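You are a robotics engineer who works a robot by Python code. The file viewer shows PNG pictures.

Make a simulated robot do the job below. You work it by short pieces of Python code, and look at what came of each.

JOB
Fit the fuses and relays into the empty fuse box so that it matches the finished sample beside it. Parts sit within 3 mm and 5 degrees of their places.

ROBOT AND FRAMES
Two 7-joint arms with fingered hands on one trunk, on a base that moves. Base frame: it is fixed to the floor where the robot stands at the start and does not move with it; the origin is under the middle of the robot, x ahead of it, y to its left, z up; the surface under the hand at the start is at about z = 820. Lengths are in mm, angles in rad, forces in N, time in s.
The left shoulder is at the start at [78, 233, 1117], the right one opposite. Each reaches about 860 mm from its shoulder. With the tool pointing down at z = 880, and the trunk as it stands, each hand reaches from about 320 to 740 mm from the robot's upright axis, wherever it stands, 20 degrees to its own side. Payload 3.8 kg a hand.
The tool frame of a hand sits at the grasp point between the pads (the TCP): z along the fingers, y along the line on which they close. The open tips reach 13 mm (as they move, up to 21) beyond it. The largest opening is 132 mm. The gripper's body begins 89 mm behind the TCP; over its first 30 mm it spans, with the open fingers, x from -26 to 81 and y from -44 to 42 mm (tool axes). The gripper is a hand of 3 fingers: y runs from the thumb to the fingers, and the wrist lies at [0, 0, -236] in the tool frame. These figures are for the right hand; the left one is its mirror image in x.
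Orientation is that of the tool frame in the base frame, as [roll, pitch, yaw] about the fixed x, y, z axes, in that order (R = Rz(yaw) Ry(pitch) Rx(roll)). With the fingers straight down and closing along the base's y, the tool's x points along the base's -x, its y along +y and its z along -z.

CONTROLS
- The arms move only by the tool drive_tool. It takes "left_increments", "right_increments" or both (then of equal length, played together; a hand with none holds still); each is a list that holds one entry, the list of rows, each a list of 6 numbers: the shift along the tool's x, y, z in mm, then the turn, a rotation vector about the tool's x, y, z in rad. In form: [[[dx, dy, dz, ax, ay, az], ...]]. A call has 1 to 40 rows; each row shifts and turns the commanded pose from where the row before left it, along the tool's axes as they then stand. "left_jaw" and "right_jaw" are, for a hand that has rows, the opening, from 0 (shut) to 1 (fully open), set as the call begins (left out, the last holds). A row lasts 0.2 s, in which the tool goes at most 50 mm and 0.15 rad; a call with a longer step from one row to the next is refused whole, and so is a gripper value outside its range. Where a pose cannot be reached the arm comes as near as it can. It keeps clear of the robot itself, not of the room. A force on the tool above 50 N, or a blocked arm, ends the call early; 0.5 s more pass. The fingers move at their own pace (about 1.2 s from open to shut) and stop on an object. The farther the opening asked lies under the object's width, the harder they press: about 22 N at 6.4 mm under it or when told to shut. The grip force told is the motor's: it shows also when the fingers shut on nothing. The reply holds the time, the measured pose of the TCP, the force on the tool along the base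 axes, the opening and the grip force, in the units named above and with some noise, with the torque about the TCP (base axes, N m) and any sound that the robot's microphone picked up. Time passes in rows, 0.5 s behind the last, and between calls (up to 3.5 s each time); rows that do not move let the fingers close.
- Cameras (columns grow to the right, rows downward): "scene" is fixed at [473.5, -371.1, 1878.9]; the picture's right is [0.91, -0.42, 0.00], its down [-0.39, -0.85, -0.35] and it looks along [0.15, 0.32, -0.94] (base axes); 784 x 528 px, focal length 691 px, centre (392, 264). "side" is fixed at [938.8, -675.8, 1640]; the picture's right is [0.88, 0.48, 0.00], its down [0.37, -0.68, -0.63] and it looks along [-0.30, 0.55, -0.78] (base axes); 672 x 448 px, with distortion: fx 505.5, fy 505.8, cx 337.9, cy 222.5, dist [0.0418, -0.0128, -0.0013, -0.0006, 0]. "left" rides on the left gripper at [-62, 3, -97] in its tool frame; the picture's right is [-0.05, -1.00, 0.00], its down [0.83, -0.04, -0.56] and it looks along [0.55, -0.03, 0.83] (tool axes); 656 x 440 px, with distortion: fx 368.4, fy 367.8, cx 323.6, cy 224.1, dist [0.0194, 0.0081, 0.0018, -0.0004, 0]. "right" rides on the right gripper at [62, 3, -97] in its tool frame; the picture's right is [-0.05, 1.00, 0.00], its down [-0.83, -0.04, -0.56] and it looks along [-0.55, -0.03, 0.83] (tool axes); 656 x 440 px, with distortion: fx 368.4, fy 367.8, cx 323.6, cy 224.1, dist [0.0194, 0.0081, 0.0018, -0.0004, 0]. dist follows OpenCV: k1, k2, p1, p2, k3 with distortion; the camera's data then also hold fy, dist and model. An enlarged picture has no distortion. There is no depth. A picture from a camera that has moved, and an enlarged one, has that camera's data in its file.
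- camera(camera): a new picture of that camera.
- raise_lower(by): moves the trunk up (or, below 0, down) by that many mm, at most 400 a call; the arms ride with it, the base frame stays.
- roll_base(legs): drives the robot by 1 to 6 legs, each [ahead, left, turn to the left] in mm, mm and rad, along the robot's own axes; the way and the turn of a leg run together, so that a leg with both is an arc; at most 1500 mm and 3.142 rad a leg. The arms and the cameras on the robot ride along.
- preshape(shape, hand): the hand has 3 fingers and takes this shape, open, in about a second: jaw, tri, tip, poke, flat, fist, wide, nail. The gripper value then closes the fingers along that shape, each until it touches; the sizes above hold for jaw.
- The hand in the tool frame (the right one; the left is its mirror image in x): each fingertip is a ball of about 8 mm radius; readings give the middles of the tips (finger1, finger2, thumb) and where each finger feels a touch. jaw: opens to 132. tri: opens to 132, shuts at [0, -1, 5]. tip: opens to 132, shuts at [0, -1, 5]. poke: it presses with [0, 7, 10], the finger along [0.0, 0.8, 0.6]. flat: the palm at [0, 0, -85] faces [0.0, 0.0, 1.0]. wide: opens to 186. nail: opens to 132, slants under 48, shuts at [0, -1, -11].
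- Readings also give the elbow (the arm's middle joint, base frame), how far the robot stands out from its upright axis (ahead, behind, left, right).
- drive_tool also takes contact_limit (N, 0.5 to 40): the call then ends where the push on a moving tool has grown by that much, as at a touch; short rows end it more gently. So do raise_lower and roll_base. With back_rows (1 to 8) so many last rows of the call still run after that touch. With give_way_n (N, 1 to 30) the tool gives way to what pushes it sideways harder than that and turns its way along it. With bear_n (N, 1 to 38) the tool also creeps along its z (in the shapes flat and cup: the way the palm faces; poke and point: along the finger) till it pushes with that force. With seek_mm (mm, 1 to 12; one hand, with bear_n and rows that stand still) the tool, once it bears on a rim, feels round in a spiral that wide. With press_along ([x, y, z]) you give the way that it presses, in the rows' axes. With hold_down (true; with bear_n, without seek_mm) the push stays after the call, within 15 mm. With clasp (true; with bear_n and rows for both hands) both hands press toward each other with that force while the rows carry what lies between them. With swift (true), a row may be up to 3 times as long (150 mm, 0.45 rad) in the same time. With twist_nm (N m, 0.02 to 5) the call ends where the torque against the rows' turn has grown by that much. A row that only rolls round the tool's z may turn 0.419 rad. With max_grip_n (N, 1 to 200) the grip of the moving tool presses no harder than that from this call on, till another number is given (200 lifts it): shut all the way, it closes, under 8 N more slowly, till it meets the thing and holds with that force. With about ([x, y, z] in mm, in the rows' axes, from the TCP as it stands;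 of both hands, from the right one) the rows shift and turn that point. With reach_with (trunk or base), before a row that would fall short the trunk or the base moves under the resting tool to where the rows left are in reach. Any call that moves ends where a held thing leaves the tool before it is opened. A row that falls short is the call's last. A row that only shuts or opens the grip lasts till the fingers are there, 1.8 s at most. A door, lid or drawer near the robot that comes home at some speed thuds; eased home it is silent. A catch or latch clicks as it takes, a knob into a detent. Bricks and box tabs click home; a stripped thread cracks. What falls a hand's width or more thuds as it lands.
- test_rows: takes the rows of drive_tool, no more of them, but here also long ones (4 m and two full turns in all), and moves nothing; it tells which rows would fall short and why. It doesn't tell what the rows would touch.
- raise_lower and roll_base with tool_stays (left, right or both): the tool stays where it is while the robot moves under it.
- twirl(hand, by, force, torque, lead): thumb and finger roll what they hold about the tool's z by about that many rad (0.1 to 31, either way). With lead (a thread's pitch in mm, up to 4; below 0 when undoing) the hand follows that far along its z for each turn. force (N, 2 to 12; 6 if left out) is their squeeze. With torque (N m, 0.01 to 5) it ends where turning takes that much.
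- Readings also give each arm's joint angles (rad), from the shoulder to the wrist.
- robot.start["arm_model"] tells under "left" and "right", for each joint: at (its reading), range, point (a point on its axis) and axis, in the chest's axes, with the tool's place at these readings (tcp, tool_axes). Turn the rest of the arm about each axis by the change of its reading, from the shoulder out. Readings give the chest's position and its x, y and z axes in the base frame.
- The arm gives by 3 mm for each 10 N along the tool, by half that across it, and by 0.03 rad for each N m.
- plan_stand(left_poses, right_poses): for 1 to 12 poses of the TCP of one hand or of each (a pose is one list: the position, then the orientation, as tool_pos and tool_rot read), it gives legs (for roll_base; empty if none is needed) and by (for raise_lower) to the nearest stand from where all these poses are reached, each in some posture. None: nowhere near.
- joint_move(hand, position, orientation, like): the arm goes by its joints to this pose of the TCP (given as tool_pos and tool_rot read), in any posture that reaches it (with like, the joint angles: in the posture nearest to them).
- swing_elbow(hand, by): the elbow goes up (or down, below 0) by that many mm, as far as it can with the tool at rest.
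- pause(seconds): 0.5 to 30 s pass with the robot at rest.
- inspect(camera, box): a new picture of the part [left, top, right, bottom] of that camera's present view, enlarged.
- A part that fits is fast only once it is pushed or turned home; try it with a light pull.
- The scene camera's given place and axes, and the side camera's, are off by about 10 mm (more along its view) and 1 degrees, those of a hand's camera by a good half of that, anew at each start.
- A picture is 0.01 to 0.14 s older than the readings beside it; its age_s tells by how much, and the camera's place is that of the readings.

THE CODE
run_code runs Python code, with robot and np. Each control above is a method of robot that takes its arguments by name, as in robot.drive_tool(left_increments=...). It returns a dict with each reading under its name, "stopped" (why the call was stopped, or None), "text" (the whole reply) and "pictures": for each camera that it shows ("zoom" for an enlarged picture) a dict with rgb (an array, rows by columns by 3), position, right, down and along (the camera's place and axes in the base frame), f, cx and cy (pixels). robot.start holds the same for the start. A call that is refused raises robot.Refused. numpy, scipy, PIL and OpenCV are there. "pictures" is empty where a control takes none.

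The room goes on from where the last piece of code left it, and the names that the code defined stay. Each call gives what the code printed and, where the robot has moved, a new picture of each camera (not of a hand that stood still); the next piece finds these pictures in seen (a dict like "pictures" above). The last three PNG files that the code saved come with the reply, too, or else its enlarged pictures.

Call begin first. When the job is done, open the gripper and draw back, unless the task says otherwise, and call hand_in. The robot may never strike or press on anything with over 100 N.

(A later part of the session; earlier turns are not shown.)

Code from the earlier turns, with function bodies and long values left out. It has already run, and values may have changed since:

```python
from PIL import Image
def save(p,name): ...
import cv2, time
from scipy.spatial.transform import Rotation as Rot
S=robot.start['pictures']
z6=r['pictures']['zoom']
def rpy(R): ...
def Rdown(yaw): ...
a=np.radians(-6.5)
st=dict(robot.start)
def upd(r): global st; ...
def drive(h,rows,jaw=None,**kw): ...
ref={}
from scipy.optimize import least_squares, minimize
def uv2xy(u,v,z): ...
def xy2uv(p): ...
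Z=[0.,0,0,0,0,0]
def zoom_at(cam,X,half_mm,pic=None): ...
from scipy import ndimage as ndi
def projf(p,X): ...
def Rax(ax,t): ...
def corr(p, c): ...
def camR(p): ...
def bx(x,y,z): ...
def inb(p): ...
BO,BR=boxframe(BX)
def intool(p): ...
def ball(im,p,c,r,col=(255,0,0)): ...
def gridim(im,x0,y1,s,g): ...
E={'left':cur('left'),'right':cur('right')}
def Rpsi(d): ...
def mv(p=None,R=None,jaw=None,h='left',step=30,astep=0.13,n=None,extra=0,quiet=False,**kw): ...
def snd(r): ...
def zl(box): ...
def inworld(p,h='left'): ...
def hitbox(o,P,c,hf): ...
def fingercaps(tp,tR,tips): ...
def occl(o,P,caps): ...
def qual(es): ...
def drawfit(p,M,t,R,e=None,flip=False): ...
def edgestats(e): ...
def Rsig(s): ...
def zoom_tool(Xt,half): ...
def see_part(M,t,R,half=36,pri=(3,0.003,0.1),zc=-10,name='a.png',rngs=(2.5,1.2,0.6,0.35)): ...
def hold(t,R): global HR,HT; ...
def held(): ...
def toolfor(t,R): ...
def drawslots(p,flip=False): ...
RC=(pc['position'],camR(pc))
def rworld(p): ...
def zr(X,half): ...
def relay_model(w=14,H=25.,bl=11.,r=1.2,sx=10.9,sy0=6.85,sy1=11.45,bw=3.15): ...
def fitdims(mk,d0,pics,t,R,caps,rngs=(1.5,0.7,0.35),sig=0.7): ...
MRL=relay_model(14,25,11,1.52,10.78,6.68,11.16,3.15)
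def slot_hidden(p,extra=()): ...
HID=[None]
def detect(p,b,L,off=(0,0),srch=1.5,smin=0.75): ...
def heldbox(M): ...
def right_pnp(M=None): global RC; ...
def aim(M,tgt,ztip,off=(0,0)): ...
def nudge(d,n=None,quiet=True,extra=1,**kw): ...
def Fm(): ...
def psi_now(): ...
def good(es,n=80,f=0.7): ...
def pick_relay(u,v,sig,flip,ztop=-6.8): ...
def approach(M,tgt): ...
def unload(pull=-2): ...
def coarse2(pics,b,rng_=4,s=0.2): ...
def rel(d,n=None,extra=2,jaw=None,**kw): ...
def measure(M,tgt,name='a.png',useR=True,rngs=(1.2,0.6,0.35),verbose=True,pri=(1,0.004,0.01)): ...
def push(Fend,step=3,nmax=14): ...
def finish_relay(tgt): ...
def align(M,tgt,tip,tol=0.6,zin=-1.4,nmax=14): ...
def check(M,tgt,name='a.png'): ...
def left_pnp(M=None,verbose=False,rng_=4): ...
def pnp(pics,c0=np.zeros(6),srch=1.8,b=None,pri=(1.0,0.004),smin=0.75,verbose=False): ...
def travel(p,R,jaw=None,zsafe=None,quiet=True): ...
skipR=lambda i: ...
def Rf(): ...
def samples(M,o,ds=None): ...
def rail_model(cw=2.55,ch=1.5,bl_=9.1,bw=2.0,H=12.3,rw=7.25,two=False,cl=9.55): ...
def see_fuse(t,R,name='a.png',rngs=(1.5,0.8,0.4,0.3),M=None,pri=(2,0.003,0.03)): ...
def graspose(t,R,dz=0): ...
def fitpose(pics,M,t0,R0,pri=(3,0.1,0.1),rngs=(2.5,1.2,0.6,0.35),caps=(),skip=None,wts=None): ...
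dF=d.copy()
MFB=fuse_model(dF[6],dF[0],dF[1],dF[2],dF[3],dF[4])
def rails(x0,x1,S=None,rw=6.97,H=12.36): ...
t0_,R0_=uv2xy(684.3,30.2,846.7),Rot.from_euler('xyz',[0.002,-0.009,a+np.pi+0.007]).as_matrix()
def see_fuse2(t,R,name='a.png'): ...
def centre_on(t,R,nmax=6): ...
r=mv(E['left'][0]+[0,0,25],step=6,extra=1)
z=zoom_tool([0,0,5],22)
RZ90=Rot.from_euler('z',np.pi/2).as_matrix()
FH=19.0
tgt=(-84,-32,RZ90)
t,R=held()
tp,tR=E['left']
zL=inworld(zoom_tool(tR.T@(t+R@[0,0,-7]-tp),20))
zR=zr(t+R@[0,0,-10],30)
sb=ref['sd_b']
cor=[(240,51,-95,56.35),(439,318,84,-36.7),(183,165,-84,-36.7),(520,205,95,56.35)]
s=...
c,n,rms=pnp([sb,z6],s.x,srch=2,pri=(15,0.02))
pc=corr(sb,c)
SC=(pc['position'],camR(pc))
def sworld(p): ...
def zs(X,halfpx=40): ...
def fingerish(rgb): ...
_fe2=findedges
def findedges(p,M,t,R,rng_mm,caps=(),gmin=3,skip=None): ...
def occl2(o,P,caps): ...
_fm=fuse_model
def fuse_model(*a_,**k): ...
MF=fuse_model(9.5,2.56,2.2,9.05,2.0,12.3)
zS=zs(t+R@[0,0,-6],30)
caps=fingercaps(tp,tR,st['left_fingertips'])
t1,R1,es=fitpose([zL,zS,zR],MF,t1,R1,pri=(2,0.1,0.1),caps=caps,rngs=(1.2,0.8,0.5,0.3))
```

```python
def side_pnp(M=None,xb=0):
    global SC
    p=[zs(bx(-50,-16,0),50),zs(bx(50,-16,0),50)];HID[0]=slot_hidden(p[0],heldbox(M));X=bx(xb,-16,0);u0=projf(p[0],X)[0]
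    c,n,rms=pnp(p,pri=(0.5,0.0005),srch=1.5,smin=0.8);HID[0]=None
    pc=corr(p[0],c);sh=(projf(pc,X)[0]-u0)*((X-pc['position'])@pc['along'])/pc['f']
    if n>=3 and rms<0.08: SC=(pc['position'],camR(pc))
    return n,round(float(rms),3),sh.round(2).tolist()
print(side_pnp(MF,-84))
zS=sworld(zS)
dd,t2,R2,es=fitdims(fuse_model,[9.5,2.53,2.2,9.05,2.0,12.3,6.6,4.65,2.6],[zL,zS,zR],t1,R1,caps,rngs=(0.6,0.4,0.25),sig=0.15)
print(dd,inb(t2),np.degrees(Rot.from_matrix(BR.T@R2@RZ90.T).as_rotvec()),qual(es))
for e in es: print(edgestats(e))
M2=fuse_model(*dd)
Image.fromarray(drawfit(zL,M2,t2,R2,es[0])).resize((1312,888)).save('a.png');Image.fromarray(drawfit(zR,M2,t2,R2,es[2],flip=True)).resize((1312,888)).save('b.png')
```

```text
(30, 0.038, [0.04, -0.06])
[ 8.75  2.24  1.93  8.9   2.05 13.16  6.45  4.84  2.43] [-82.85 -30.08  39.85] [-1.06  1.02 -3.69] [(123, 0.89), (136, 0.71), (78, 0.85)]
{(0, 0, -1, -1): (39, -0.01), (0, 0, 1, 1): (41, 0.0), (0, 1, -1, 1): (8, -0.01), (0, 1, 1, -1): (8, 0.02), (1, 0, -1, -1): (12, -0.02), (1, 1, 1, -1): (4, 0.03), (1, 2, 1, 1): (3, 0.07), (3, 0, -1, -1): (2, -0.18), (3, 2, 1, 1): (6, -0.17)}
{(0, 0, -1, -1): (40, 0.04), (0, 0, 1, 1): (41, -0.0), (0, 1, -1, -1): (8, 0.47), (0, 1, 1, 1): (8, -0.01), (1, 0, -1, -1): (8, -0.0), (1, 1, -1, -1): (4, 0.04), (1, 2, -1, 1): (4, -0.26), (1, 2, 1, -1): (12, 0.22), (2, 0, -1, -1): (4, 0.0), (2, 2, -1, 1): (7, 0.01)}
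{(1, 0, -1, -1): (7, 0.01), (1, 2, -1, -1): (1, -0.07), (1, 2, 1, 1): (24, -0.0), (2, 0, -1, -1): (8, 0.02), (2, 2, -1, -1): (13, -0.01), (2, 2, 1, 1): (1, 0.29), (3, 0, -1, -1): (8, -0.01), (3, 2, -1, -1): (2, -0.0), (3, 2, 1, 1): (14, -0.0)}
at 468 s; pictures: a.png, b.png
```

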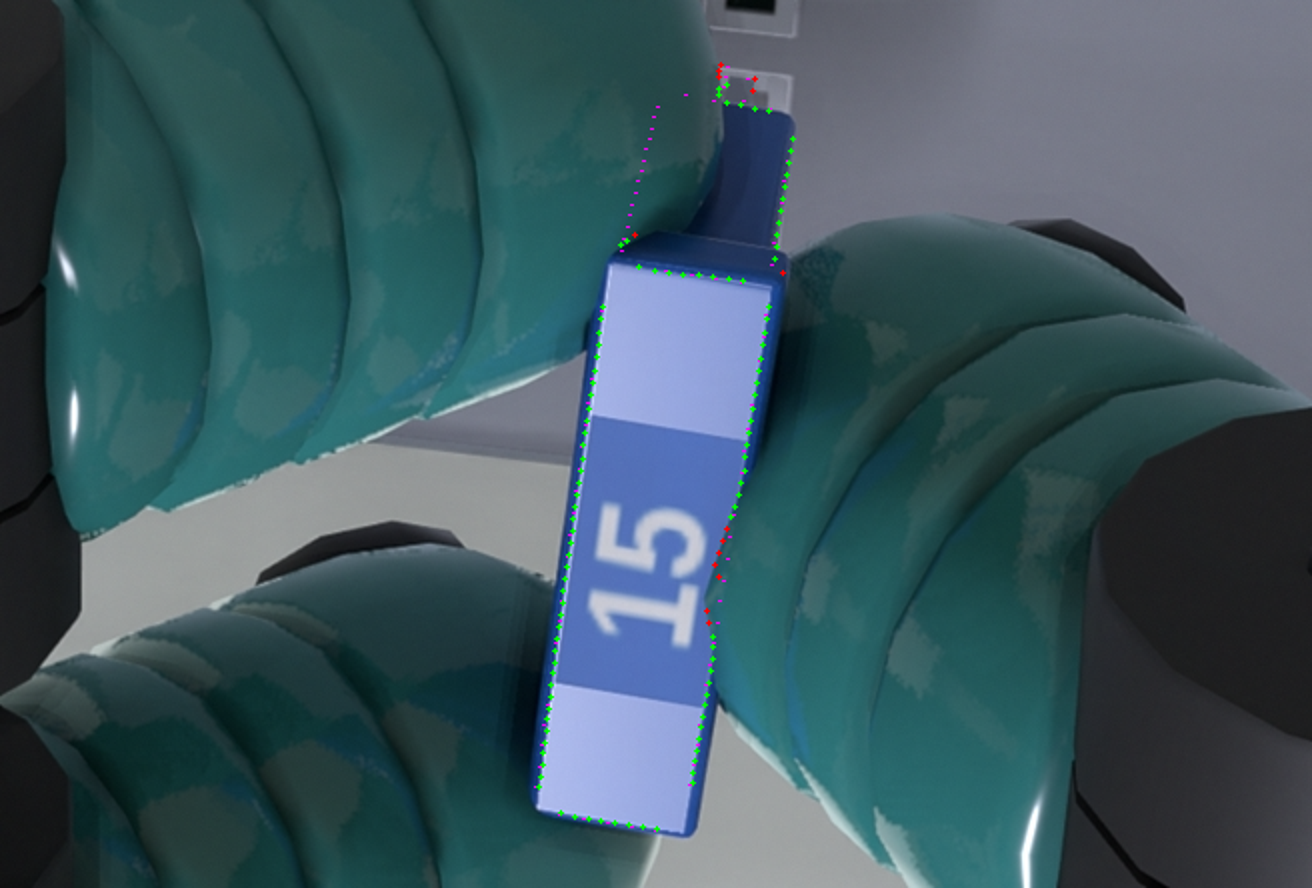

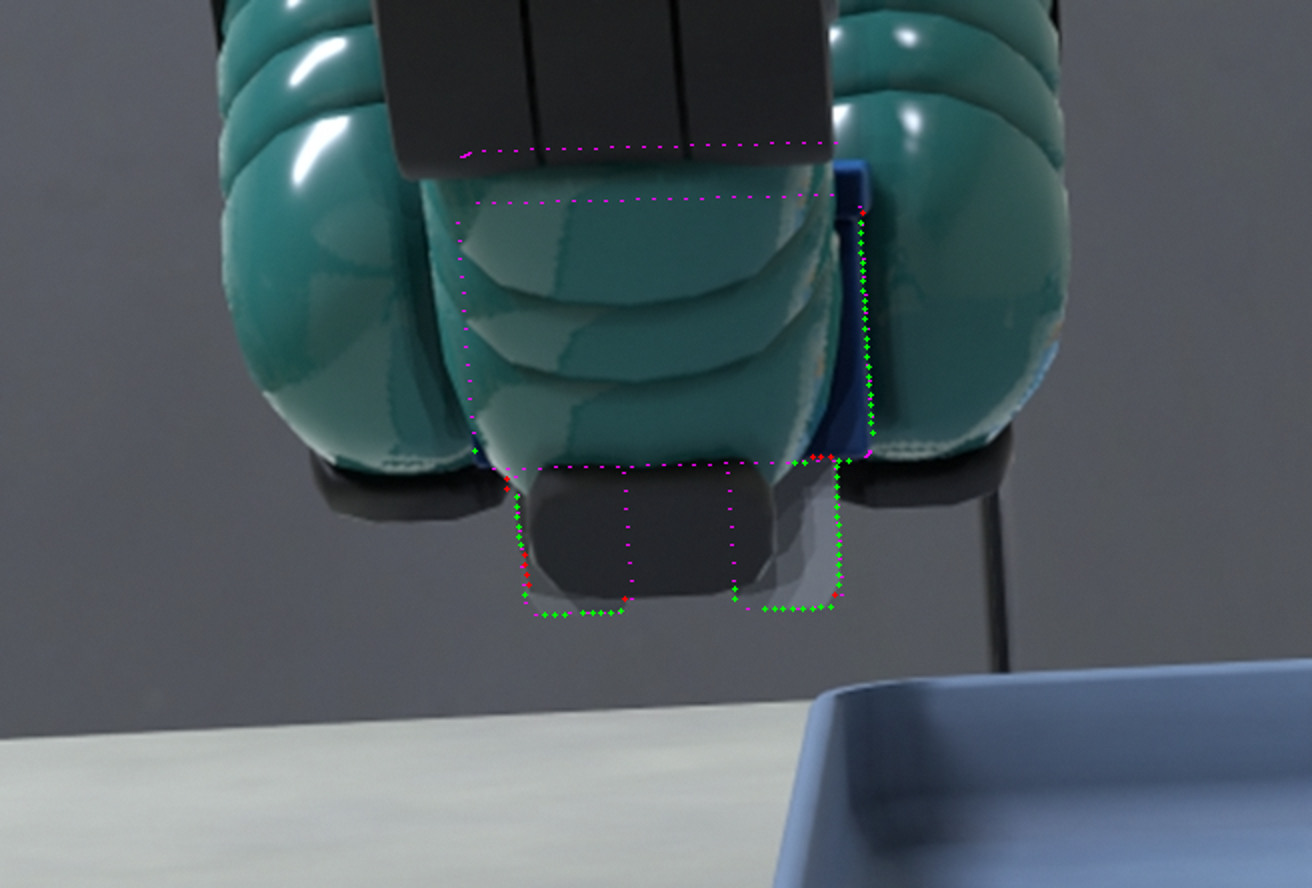

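```python
def hue_at(p,X,rad=6):
    u,v=projf(p,X)[0];im=np.ascontiguousarray(p['rgb']).astype(np.uint8)[int(v)-rad:int(v)+rad,int(u)-rad:int(u)+rad]
    return np.median(cv2.cvtColor(im,cv2.COLOR_RGB2HSV_FULL).reshape(-1,3),0)*[360/256,1/255,1/255]
HUE={'15':218,'30':135,'20':51,'5':28,'10':356,'7.5':14};SAT={'15':0.6,'30':0.55,'20':0.6,'5':0.6,'10':0.6,'7.5':0.42}
KIND=['15']
def fuseness(p):
    key='_k'+KIND[0]
    if key not in p:
        hsv=cv2.cvtColor(cv2.GaussianBlur(np.ascontiguousarray(p['rgb']).astype(np.float32)/255,(0,0),0.7),cv2.COLOR_RGB2HSV)
        dh=(hsv[...,0]-HUE[KIND[0]]+180)%360-180
        f=np.exp(-(dh/22)**4)*np.clip((hsv[...,1]-0.12)/(SAT[KIND[0]]-0.12),0,1)*np.clip((hsv[...,2]-0.03)/0.06,0,1)
        p[key]=f.astype(np.float32)
    return p[key]
def fuse_edges(p,M,t,R,rng_mm,caps=(),skip=None):
    o=R.T@(p['position']-t);P,T,ids=samples(M,o);body=np.array([i[0]<2 for i in ids]);P,T=P[body],T[body];ids=[i for i in ids if i[0]<2]
    W=t+P@R.T;Tw=T@R.T;uv=projf(p,W);tg=projf(p,W+Tw*0.5)-uv;ln=np.linalg.norm(tg,axis=1);tg/=ln[:,None];nm=np.stack([-tg[:,1],tg[:,0]],1)
    cen=np.array([M['boxes'][i[0]][0] for i in ids],float);ax=np.array([i[1] for i in ids]);I=np.arange(len(ax));cen[I,ax]=P[I,ax]
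    nm*=np.sign(((uv-projf(p,t+cen@R.T))*nm).sum(1))[:,None]      # outward
    sc=p['f']/((W-p['position'])@p['along']);H,Wd=p['rgb'].shape[:2];Fi=fuseness(p)
    n=max(3,int(np.ceil(rng_mm*sc.mean()*2)));ss=np.arange(-n-8,n+9)*0.5;prof=0
    for al in(-0.4,0,0.4):
        q=uv[:,None,:]+nm[:,None,:]*ss[None,:,None]+(tg*ln[:,None]*al)[:,None,:]-0.5
        prof=prof+cv2.remap(Fi,q[...,0].astype(np.float32),q[...,1].astype(np.float32),cv2.INTER_LINEAR,borderMode=cv2.BORDER_REPLICATE)/3
    g=-ndi.gaussian_filter1d(prof,2.,axis=1,order=1)*2
    w=g*np.exp(-0.5*(ss/(n*0.5*0.9))**2);w[:,:8]=0;w[:,-8:]=0;k=np.clip(w.argmax(1),8,len(ss)-9)
    for _ in range(2): k=k+np.argmax(np.stack([g[I,k-1],g[I,k],g[I,k+1]]),0)-1
    gm,g0,gp=g[I,k-1],g[I,k],g[I,k+1];off=ss[k]+0.5*np.clip(0.5*(gm-gp)/np.minimum(gm-2*g0+gp,-1e-6),-1,1)
    ok=(g0>0.07)&(prof[I,k+6]<0.4)&(uv[:,0]>4)&(uv[:,0]<Wd-4)&(uv[:,1]>4)&(uv[:,1]<H-4)&(ln/sc>0.12)&~occl2(p['position'],W,caps)
    for bj,(c2,h2,r2) in enumerate(M['boxes'][:2]):      # drop edges that have the other box behind them
        mine=np.array([i[0]!=bj for i in ids]);Po=P+((P-cen)/np.linalg.norm(P-cen,axis=1)[:,None])*0.25;ok&=~(mine&hitbox(o,o+(Po-o)*2,c2,h2))
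    ok&=((W-BO)@BR[:,2]>0.6)|(np.abs((W-BO)@BR[:,0])>130)
    if skip: ok&=np.array([not skip(i) for i in ids],bool)
    return dict(P=P[ok],uv=(uv+nm*off[:,None])[ok],nm=nm[ok],sc=sc[ok],g=g0[ok]*100,ids=[i for i,o_ in zip(ids,ok) if o_])
def findedges(p,M,t,R,rng_mm,caps=(),gmin=3,skip=None):
    if not M.get('fuse'): return _fe2(p,M,t,R,rng_mm,caps,gmin,skip)
    e=fuse_edges(p,M,t,R,rng_mm,caps,skip)
    if abs(p['along'][2])<0.65:      # the low right camera also sees the blades
        b=_fe2(p,M,t,R,rng_mm,(),3,lambda i:i[0]<2)
        if len(b['P']):
            outer=(np.abs(b['P'][:,0])>6.5)&(b['P'][:,2]>-18)|(b['P'][:,2]<-18.6)
            ok=outer&~occl2(p['position'],t+b['P']@R.T,caps)
            b={k:([i for i,o_ in zip(v,ok) if o_] if k=='ids' else v[ok]) for k,v in b.items()}
            e={k:(e[k]+b[k] if k=='ids' else np.concatenate([e[k],b[k]])) for k in e}
    return e
print([hue_at(p,t1+R1@[x_,0,0]) for p in (zL,zS) for x_ in (-3.5,7)])
dd,t2,R2,es=fitdims(fuse_model,[9.55,2.55,2.4,9.05,2.05,12.3,6.5,4.65,2.6],[zL,zS,zR],t1,R1,caps,rngs=(0.6,0.4,0.25),sig=0.08)
print(dd,inb(t2),np.degrees(Rot.from_matrix(BR.T@R2@RZ90.T).as_rotvec()),qual(es))
for e in es: print(edgestats(e))
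M2=fuse_model(*dd)
Image.fromarray(np.hstack([drawfit(zL,M2,t2,R2,es[0]),drawfit(zR,M2,t2,R2,es[2],flip=True)])).save('a.png');Image.fromarray(drawfit(zS,M2,t2,R2,es[1])).resize((1344,896)).save('b.png')
Image.fromarray((np.hstack([fuseness(zL),fuseness(zS)[:444]])*255).astype(np.uint8)).save('c.png')
```

```text
[array([223.59,   0.55,   0.73]), array([226.41,   0.33,   0.87]), array([219.38,   0.74,   0.67]), array([217.97,   0.8 ,   0.64])]
[ 9.43  2.6   2.39  8.99  2.44 12.29  6.7   4.66  2.61] [-82.87 -30.1   39.18] [-1.08  2.86 -3.73] [(93, 0.85), (85, 0.79), (76, 0.93)]
{(0, 0, -1, 1): (32, 0.0), (0, 0, 1, 1): (35, 0.07), (0, 1, -1, 1): (10, -0.01), (0, 2, 1, -1): (2, -0.14), (0, 2, 1, 1): (1, 0.35), (1, 0, -1, -1): (9, 0.03), (1, 1, 1, -1): (4, 0.02)}
{(0, 0, -1, -1): (4, 0.2), (0, 0, 1, 1): (42, -0.02), (0, 1, 1, 1): (10, 0.02), (0, 2, -1, 1): (2, 0.21), (0, 2, 1, -1): (2, 0.05), (1, 0, -1, -1): (11, -0.11), (1, 1, -1, -1): (3, 0.01), (1, 2, -1, 1): (1, 0.95), (1, 2, 1, -1): (10, 0.08)}
{(0, 0, 1, 1): (3, 0.09), (0, 2, 1, 1): (2, -0.06), (1, 0, -1, -1): (7, 0.02), (1, 2, -1, -1): (2, 0.03), (1, 2, 1, 1): (21, -0.0), (2, 0, -1, -1): (9, 0.01), (2, 2, -1, -1): (12, 0.01), (3, 0, -1, -1): (8, -0.01), (3, 2, 1, 1): (12, 0.0)}
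at 468 s; pictures: a.png, b.png, c.png
```

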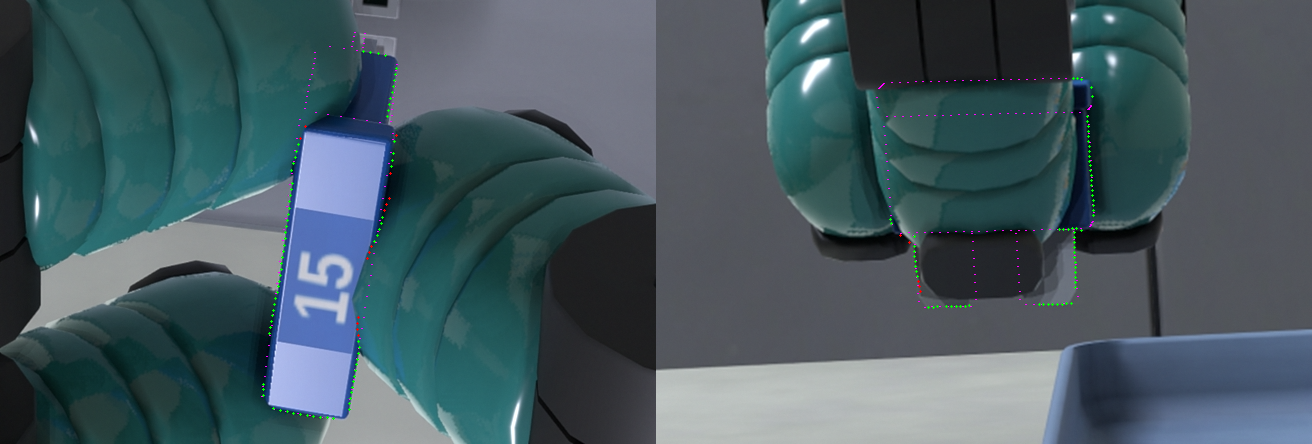

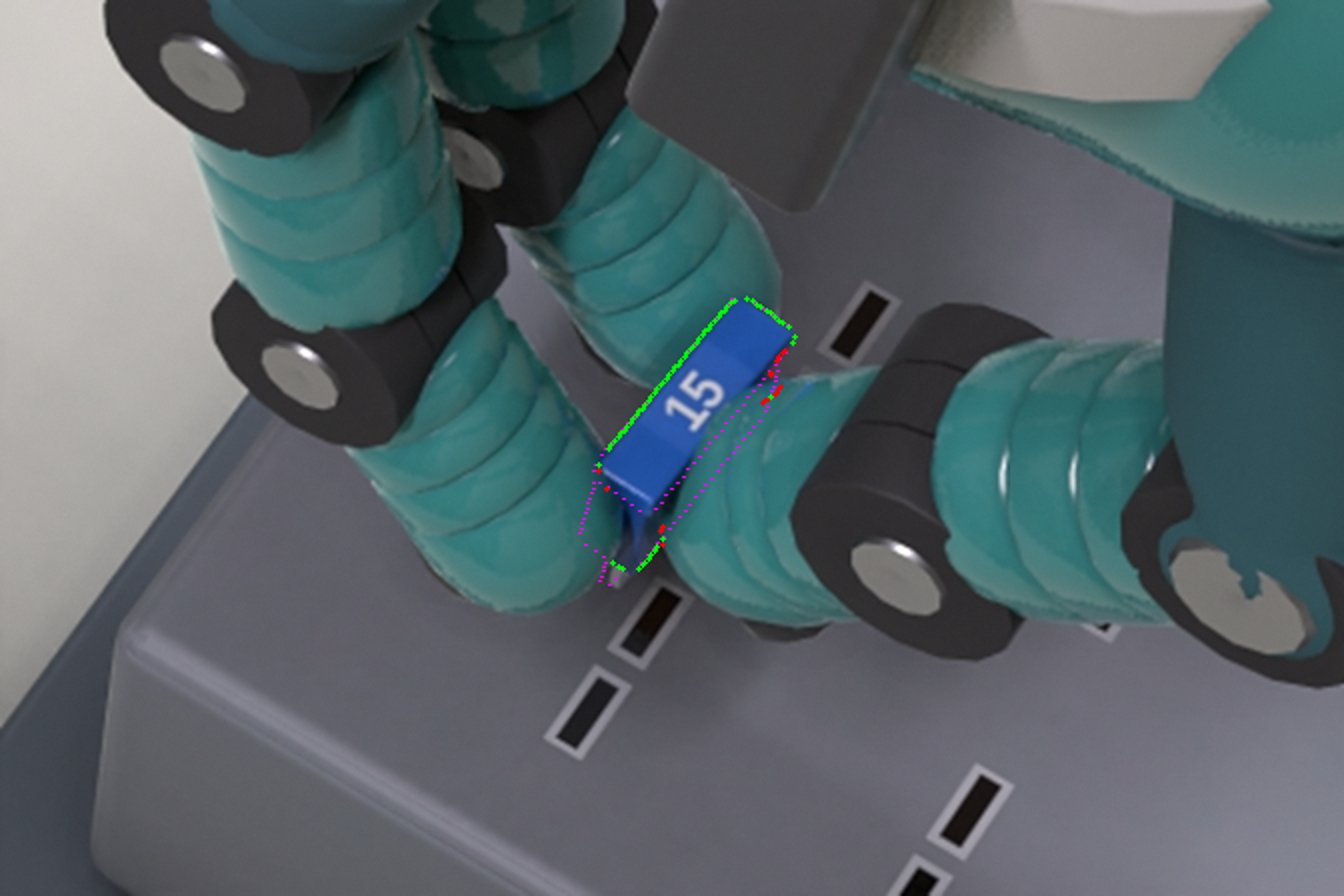

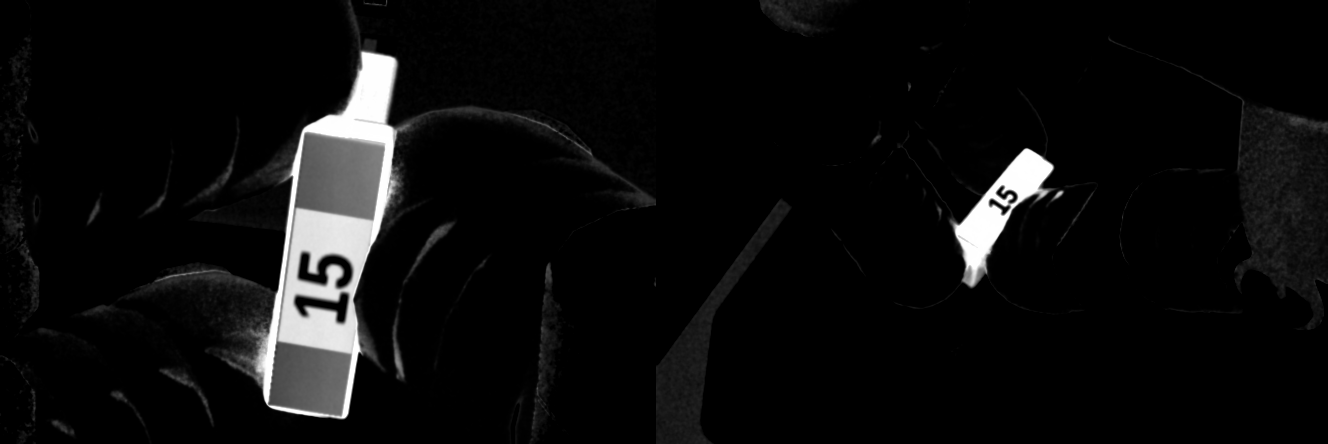

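```python
MF=fuse_model(9.47,2.6,2.4,9.0,2.05,12.3,6.7,4.66,2.6)
def fuse_pics(t,R):
    tp,tR=E['left']
    return [inworld(zoom_tool(tR.T@(t+R@[0,0,-7]-tp),20)),zs(t+R@[0,0,-6],28),zr(t+R@[0,0,-10],28)]
def show3(pics,M,t,R,es,name):
    ims=[drawfit(p,M,t,R,e,flip=i==2) for i,(p,e) in enumerate(zip(pics,es))]
    Image.fromarray(np.hstack([im[:440,im.shape[1]//2-210:im.shape[1]//2+210] for im in ims])).save(name)
_measure=measure
def measure(M,tgt,name='a.png',rngs=(1.0,0.5,0.3),pri=(1,0.006,0.01),verbose=True,**kw):
    if M is MRL: return _measure(M,tgt,name,rngs=rngs)
    ql=left_pnp(M);qr=right_pnp(M);t,R=held();tp,tR=E['left'];caps=fingercaps(tp,tR,st['left_fingertips'])
    pics=fuse_pics(t,R)
    t,R,es=fitpose(pics,M,t,R,pri=pri,caps=caps,rngs=rngs);hold(t,R)
    tip=inb(t+R@[0,0,-FH])-[tgt[0],tgt[1],0];ang=np.degrees(Rot.from_matrix(BR.T@R@tgt[2].T).as_rotvec())
    if verbose: print('  tip',tip,'ang',ang,'inhand',HT,'q',qual(es),ql[0],qr[0])
    if name: show3(pics,M,t,R,es,name)
    return tip,ang,es
hold(t1,R1)
tip,ang,es=measure(MF,tgt,pri=(2,0.05,0.05),name='b.png');print(inb(RC[0]),st['left_fingertips'])
mv(*aim(MF,tgt,9),step=5,extra=1,quiet=True)
tip,ang,es=measure(MF,tgt,pri=(2,0.03,0.03))
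mv(*aim(MF,tgt,3),step=3,extra=1,quiet=True)
tip,ang,es=measure(MF,tgt)
```

```text
tip [ 0.78  1.48 20.14] ang [-1.2   0.93 -3.69] inhand [-1.08  0.11 -1.69] q [(92, 0.84), (86, 0.78), (78, 0.91)] 16 30
[330.5  -11.21  58.07] [[-12.2, 6.7, 4.3], [12.0, 7.8, 4.7], [0.4, -9.2, 3.8]]
  tip [-0.48 -0.74  8.01] ang [-0.21 -0.86 -0.33] inhand [-1.1   0.13 -1.68] q [(105, 0.87), (84, 0.7), (81, 0.88)] 14 29
  tip [-0.09  0.12  3.48] ang [ 0.02 -0.38 -0.08] inhand [-1.14  0.15 -1.64] q [(106, 0.84), (85, 0.55), (81, 0.88)] 14 29
at 470 s; pictures: scene, left, side, b.png, a.png
```

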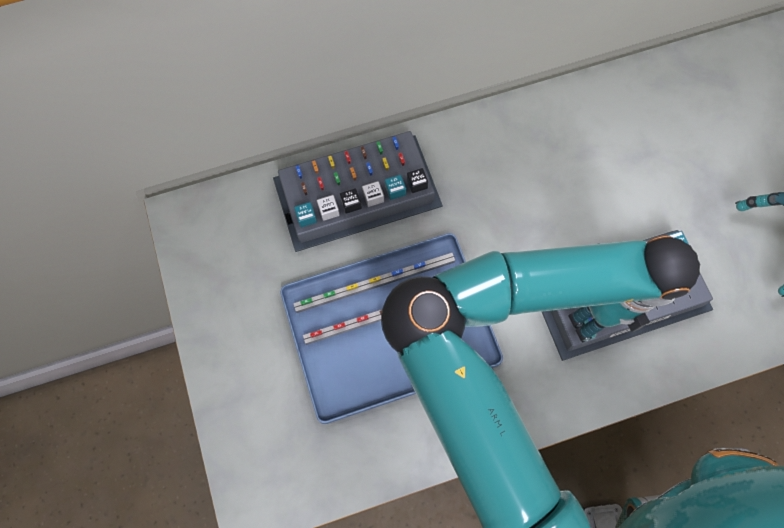

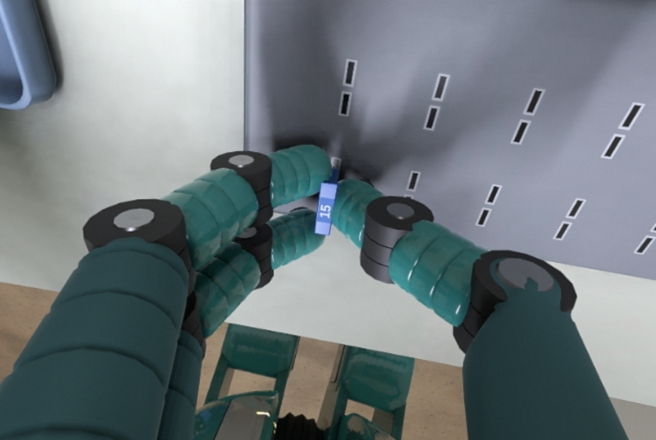

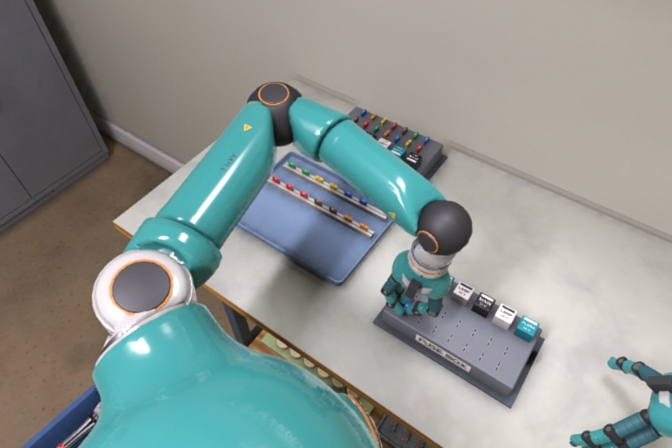

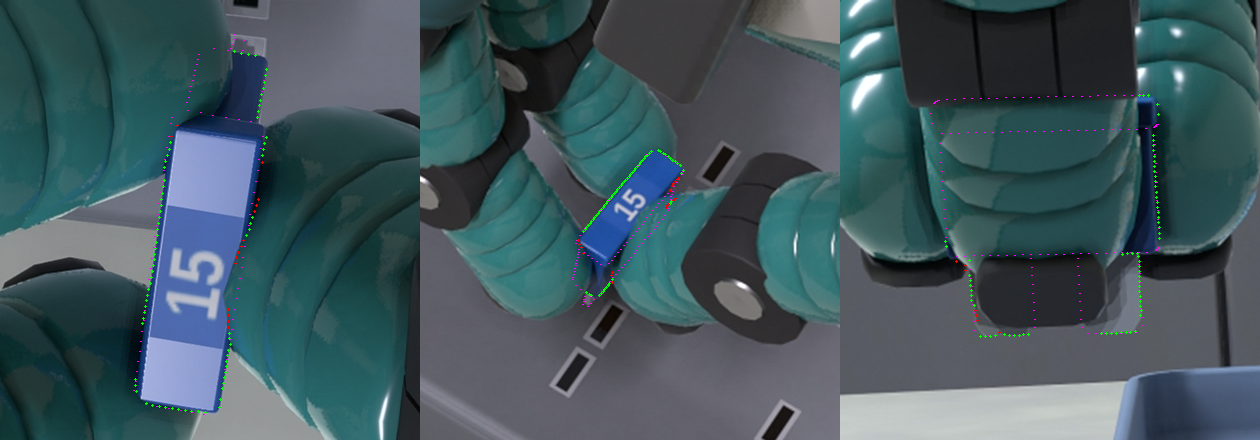

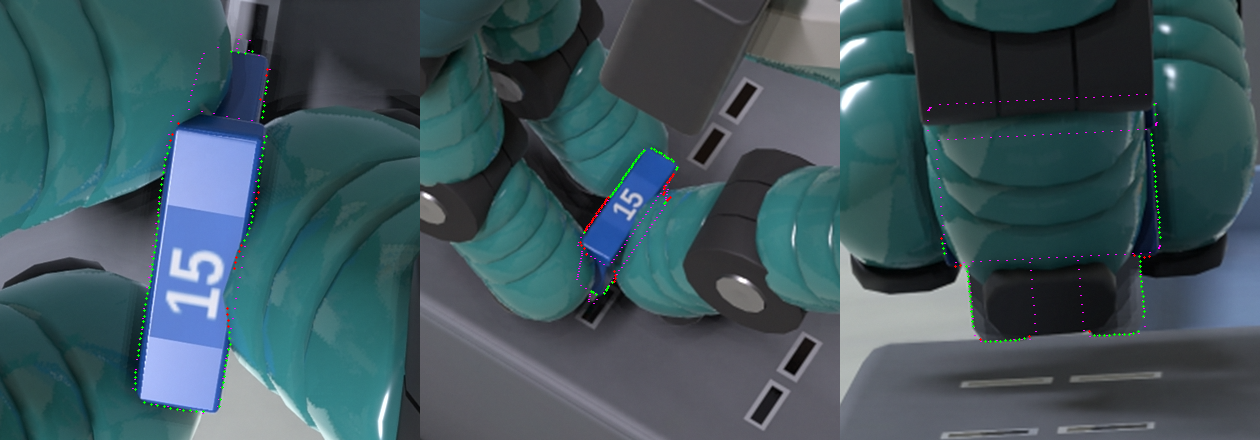

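```python
tip=align(MF,tgt,tip,tol=0.6,zin=-1.0)
for i in range(3):
    r=rel([-0.3*tip[0],-0.3*tip[1],-1.3]);print(Fm(),r.get('left_touch'),st['left_grasp_force'],end='');tip,ang,es=measure(MF,tgt)
    if Fm()[2]>2.5: break
```

```text
d [ 0.03 -0.04 -2.3 ] F [-0.03  0.18 -0.09]  tip [ 0.92 -0.29  1.45] ang [ 0.01 -0.48 -0.17] inhand [-1.13  0.22 -1.71] q [(105, 0.86), (82, 0.56), (76, 0.83)] 14 26
  d [-0.6   0.19 -0.33] F [-0.06 -0.27 -0.37]  tip [-0.62  0.06  1.86] ang [ 0.25 -1.16 -1.11] inhand [-1.13  1.05 -1.95] q [(99, 0.84), (84, 0.58), (80, 0.88)] 13 26
  d [ 0.28 -0.03 -0.58] F [-0.37 -0.5   0.15]  tip [ 0.22 -0.3   0.97] ang [ 0.23 -1.36 -0.5 ] inhand [-1.11  1.07 -2.  ] q [(102, 0.88), (84, 0.74), (81, 0.8)] 13 29
  d [-0.08  0.1  -1.77] F [-0.39  0.09  1.73]  tip [ 0.2  -0.84 -0.19] ang [ 0.18 -1.94 -0.29] inhand [-1.12  1.18 -2.16] q [(102, 0.85), (80, 0.79), (57, 0.89)] 13 25
  d [-0.09  0.38  0.65] F [0.   0.08 1.22]  tip [ 0.24 -0.78 -0.24] ang [ 0.34 -2.02 -0.32] inhand [-1.17  1.17 -2.14] q [(103, 0.87), (84, 0.76), (56, 0.91)] 13 25
  d [-0.11  0.35  0.68] F [ 0.2  -0.8   0.48]  tip [ 0.4  -0.52 -0.39] ang [-0.61 -2.03 -0.39] inhand [-1.19  0.68 -1.78] q [(104, 0.79), (86, 0.77), (59, 0.85)] 12 28
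  d [-0.14  0.18 -1.3 ] F [-0.2  -0.26  1.97]  tip [ 0.29 -0.54 -0.58] ang [-0.52 -1.59 -0.18] inhand [-1.25  0.71 -1.91] q [(110, 0.83), (90, 0.69), (56, 0.86)] 12 25
  d [-0.1   0.19 -1.3 ] F [-0.14 -0.25  3.66]  tip [ 0.19 -0.51 -1.29] ang [-0.39 -1.7  -0.52] inhand [-1.39  1.15 -2.47] q [(102, 0.88), (81, 0.77), (52, 0.92)] 12 25
[-0.86 -0.96  4.54] [[-10.0, 1.7, 3.6], [7.5, 3.6, 3.9], [-1.8, -2.0, 2.5]] 14.2  tip [ 0.29 -0.35 -1.56] ang [-1.16 -1.28 -0.48] inhand [-1.45  1.16 -2.68] q [(102, 0.88), (83, 0.83), (49, 0.88)] 12 26
at 477 s; pictures: scene, left, side, a.png
```

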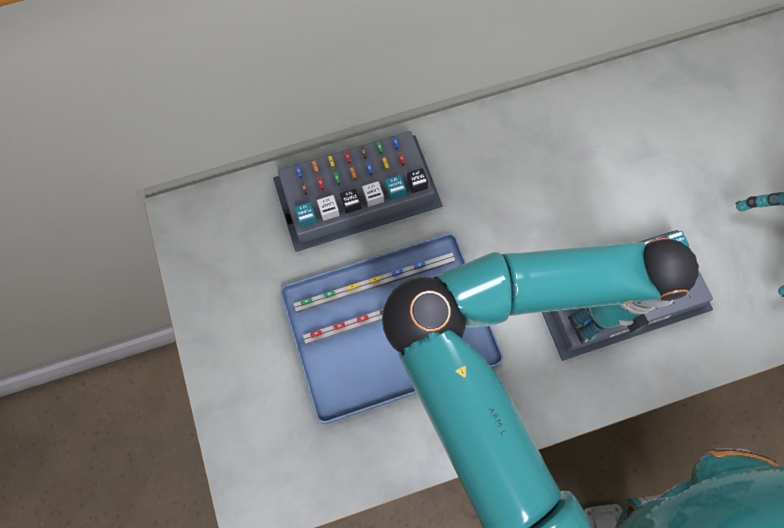

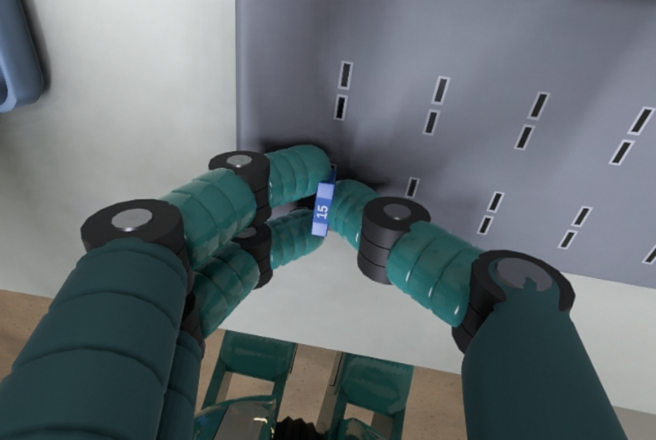

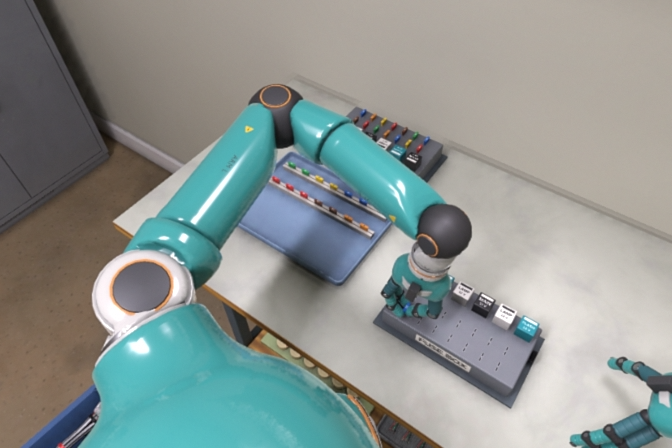

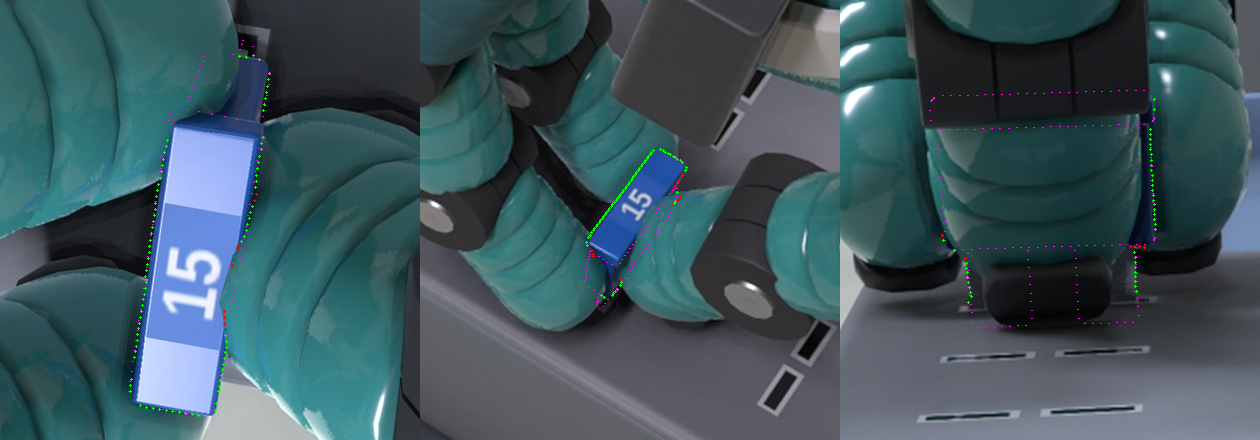

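```python
for i in range(4):
    r=rel([-0.3*tip[0],-0.3*tip[1],-1.5]);print(Fm(),r.get('left_touch'),st['left_grasp_force'],end='');tip,ang,es=measure(MF,tgt,pri=(1,0.02,0.02))
    if Fm()[2]>10: break
```

```text
[-1.27 -1.02  5.96] [[-9.6, 2.3, 3.8], [8.4, 2.9, 3.8], [0.3, -2.4, 4.5]] 13.8  tip [ 0.21 -0.41 -1.97] ang [-2.44 -0.29 -0.35] inhand [-1.65  1.25 -2.9 ] q [(103, 0.87), (80, 0.79), (48, 0.88)] 12 27
[ 0.25 -1.1   9.54] [[-9.7, 1.4, 4.3], [7.9, 3.3, 3.5], [0.4, -3.0, 6.0]] 14.4  tip [ 0.2  -0.38 -2.09] ang [-2.3  -0.68 -0.46] inhand [-1.77  1.4  -2.97] q [(103, 0.92), (81, 0.8), (45, 0.93)] 12 27
[ 1.5  -0.99 11.93] [[-10.8, 2.6, 4.0], [7.1, 2.8, 4.0], [1.1, -3.9, 5.5]] 14.1  tip [ 0.18 -0.37 -2.15] ang [-2.11 -1.22 -0.43] inhand [-1.71  1.43 -3.01] q [(104, 0.91), (82, 0.79), (48, 0.9)] 12 24
at 480 s; pictures: scene, side, a.png
```

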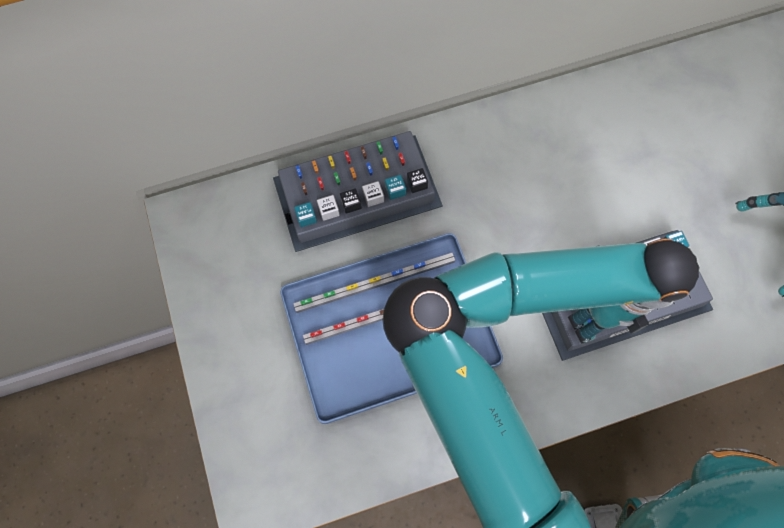

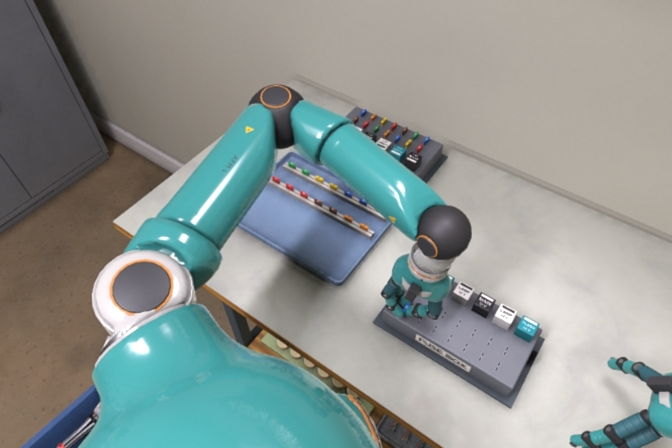

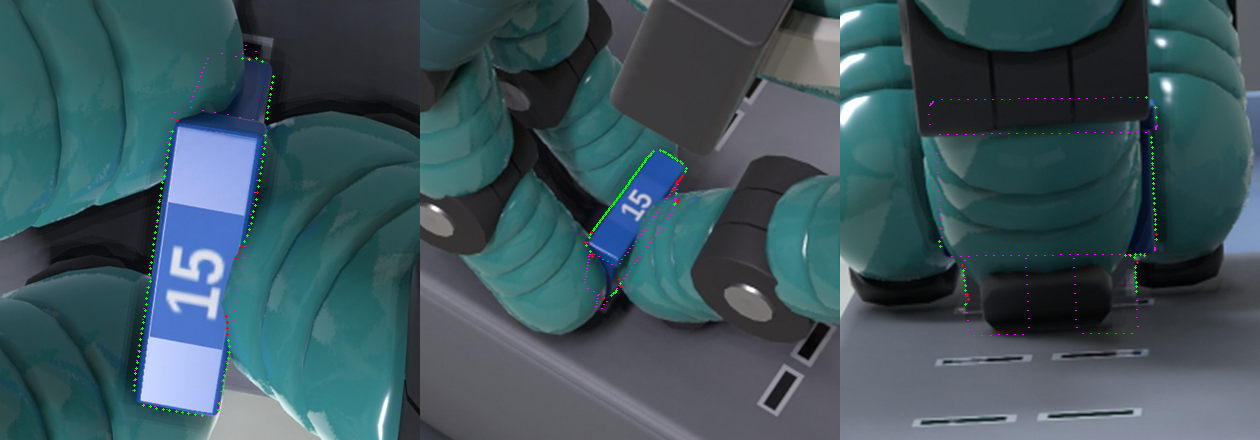

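```python
r=rel([0,0.2,3]);print(Fm(),end='');tip,ang,es=measure(MF,tgt,pri=(1,0.02,0.02))
for i in range(5):
    r=rel([0,0.15,1.2]);print(Fm(),st['left_grasp_force'],end='');tip,ang,es=measure(MF,tgt,pri=(1,0.02,0.02))
    if Fm()[2]<0.6: break
```

```text
[ 1.52 -3.6   7.63]  tip [ 0.19 -0.36 -2.19] ang [-2.09 -2.28 -0.47] inhand [-1.57  1.34 -2.85] q [(96, 0.84), (81, 0.81), (48, 0.85)] 12 22
[ 0.65 -2.78  2.67] 14.6  tip [ 0.19 -0.37 -2.19] ang [-2.21 -2.35 -0.45] inhand [-1.59  1.23 -2.63] q [(95, 0.86), (81, 0.79), (49, 0.88)] 12 27
[ 1.4  -2.78  0.94] 13.5  tip [ 0.25 -0.34 -2.14] ang [-2.24 -2.62 -0.4 ] inhand [-1.56  1.11 -2.47] q [(97, 0.87), (80, 0.76), (49, 0.92)] 12 25
[ 0.89 -2.49 -0.72] 13.6  tip [ 0.22  0.31 -1.19] ang [-1.79 -2.22 -0.43] inhand [-1.6   0.95 -2.45] q [(91, 0.87), (81, 0.74), (53, 0.83)] 12 26
at 483 s; pictures: scene, side, a.png
```

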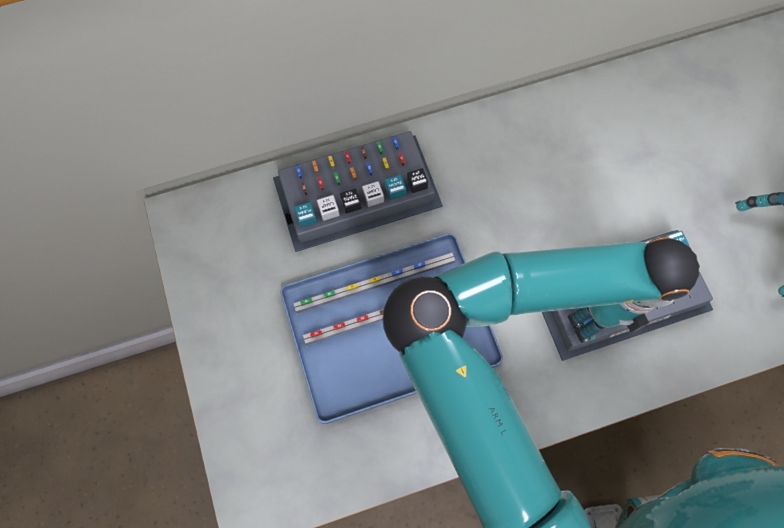

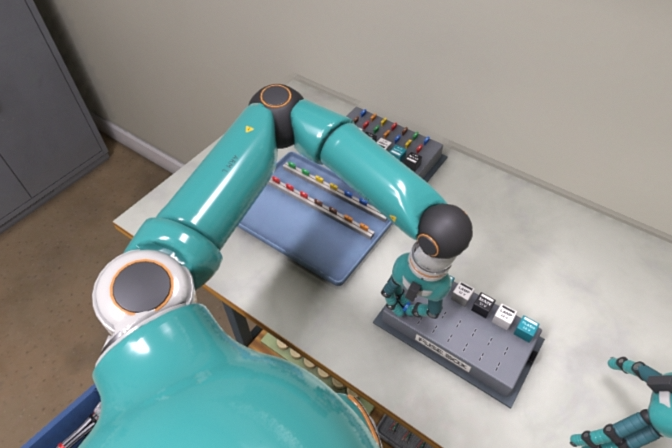

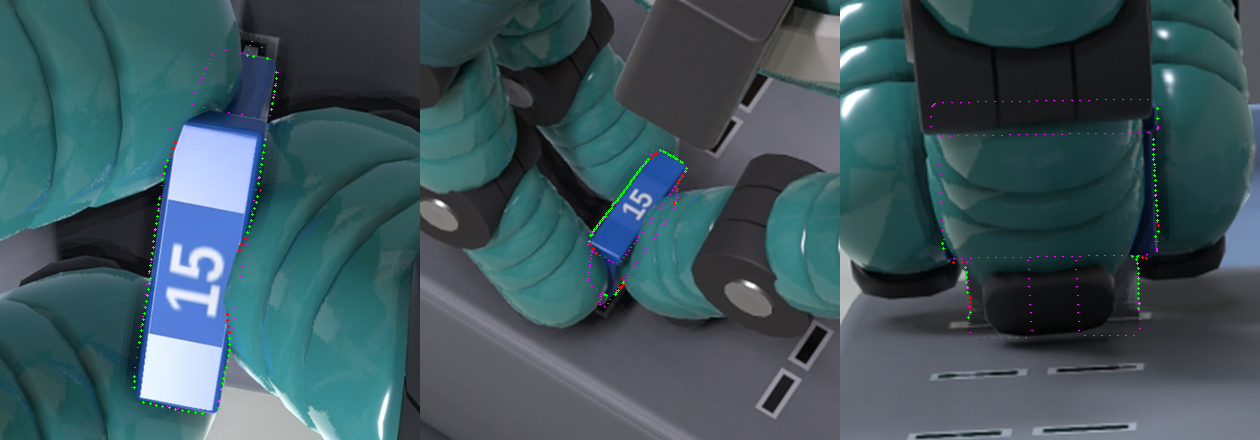

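```python
for i in range(4):
    r=rel([0.1,-0.5 if Fm()[1]<-1.5 else 0,-1.5]);print(Fm(),st['left_grasp_force'])
    if Fm()[2]>6: break
tip,ang,es=measure(MF,tgt,pri=(1,0.02,0.02),name=None)
for i in range(4):
    r=rel([0,0,1.2]);print(Fm())
    if Fm()[2]<2.5: break
tip,ang,es=measure(MF,tgt,pri=(1,0.02,0.02),name=None)
r=drive('left',[Z,Z,Z],jaw=7.5/132);print(st['left_grip_width'],st['left_fingertips'],r.get('left_touch'),Fm())
def look_fuse(tgt,t,R,name='a.png',pri=(2,0.05,0.05),rngs=(1.5,1.0,0.5,0.3),pnp_=True):
    if pnp_: left_pnp();right_pnp()
    pics=fuse_pics(t,R);t,R,es=fitpose(pics,MF,t,R,pri=pri,caps=fingercaps(*E['left'],st['left_fingertips']),rngs=rngs)
    tip=inb(t+R@[0,0,-FH])-[tgt[0],tgt[1],0];ang=np.degrees(Rot.from_matrix(BR.T@R@tgt[2].T).as_rotvec())
    print('  look tip',tip,'top',inb(t)-[tgt[0],tgt[1],0],'ang',ang,qual(es))
    if name: show3(pics,MF,t,R,es,name)
    return t,R,tip,ang,es
t,R,tip,ang,es=look_fuse(tgt,*held())
```

```text
[ 0.58 -0.59  3.21] 13.7
[ 0.3  -0.9   4.06] 13.7
[ 1.12 -1.77  6.21] 14.4
  tip [ 0.17  1.29 -0.9 ] ang [-0.42 -1.72 -0.73] inhand [-1.61  1.01 -3.03] q [(106, 0.9), (83, 0.75), (47, 0.89)] 11 25
[ 0.95 -1.44  6.01]
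[ 0.33 -1.62  2.76]
[ 0.37 -0.63 -0.07]
  tip [ 0.27  1.33 -0.8 ] ang [-0.07 -0.84 -0.53] inhand [-1.67  0.72 -2.38] q [(114, 0.84), (80, 0.7), (48, 0.88)] 12 28
8.0 [[-11.8, 10.7, 4.8], [12.1, 11.1, 5.6], [-0.7, -11.5, 4.1]] None [ 0.29 -0.01  0.27]
  look tip [ 0.19  1.25 -0.9 ] top [-0.48  1.66 18.08] ang [-1.22 -2.01 -0.1 ] [(133, 0.88), (138, 0.43), (46, 0.96)]
at 490 s; pictures: scene, left, side, a.png
```

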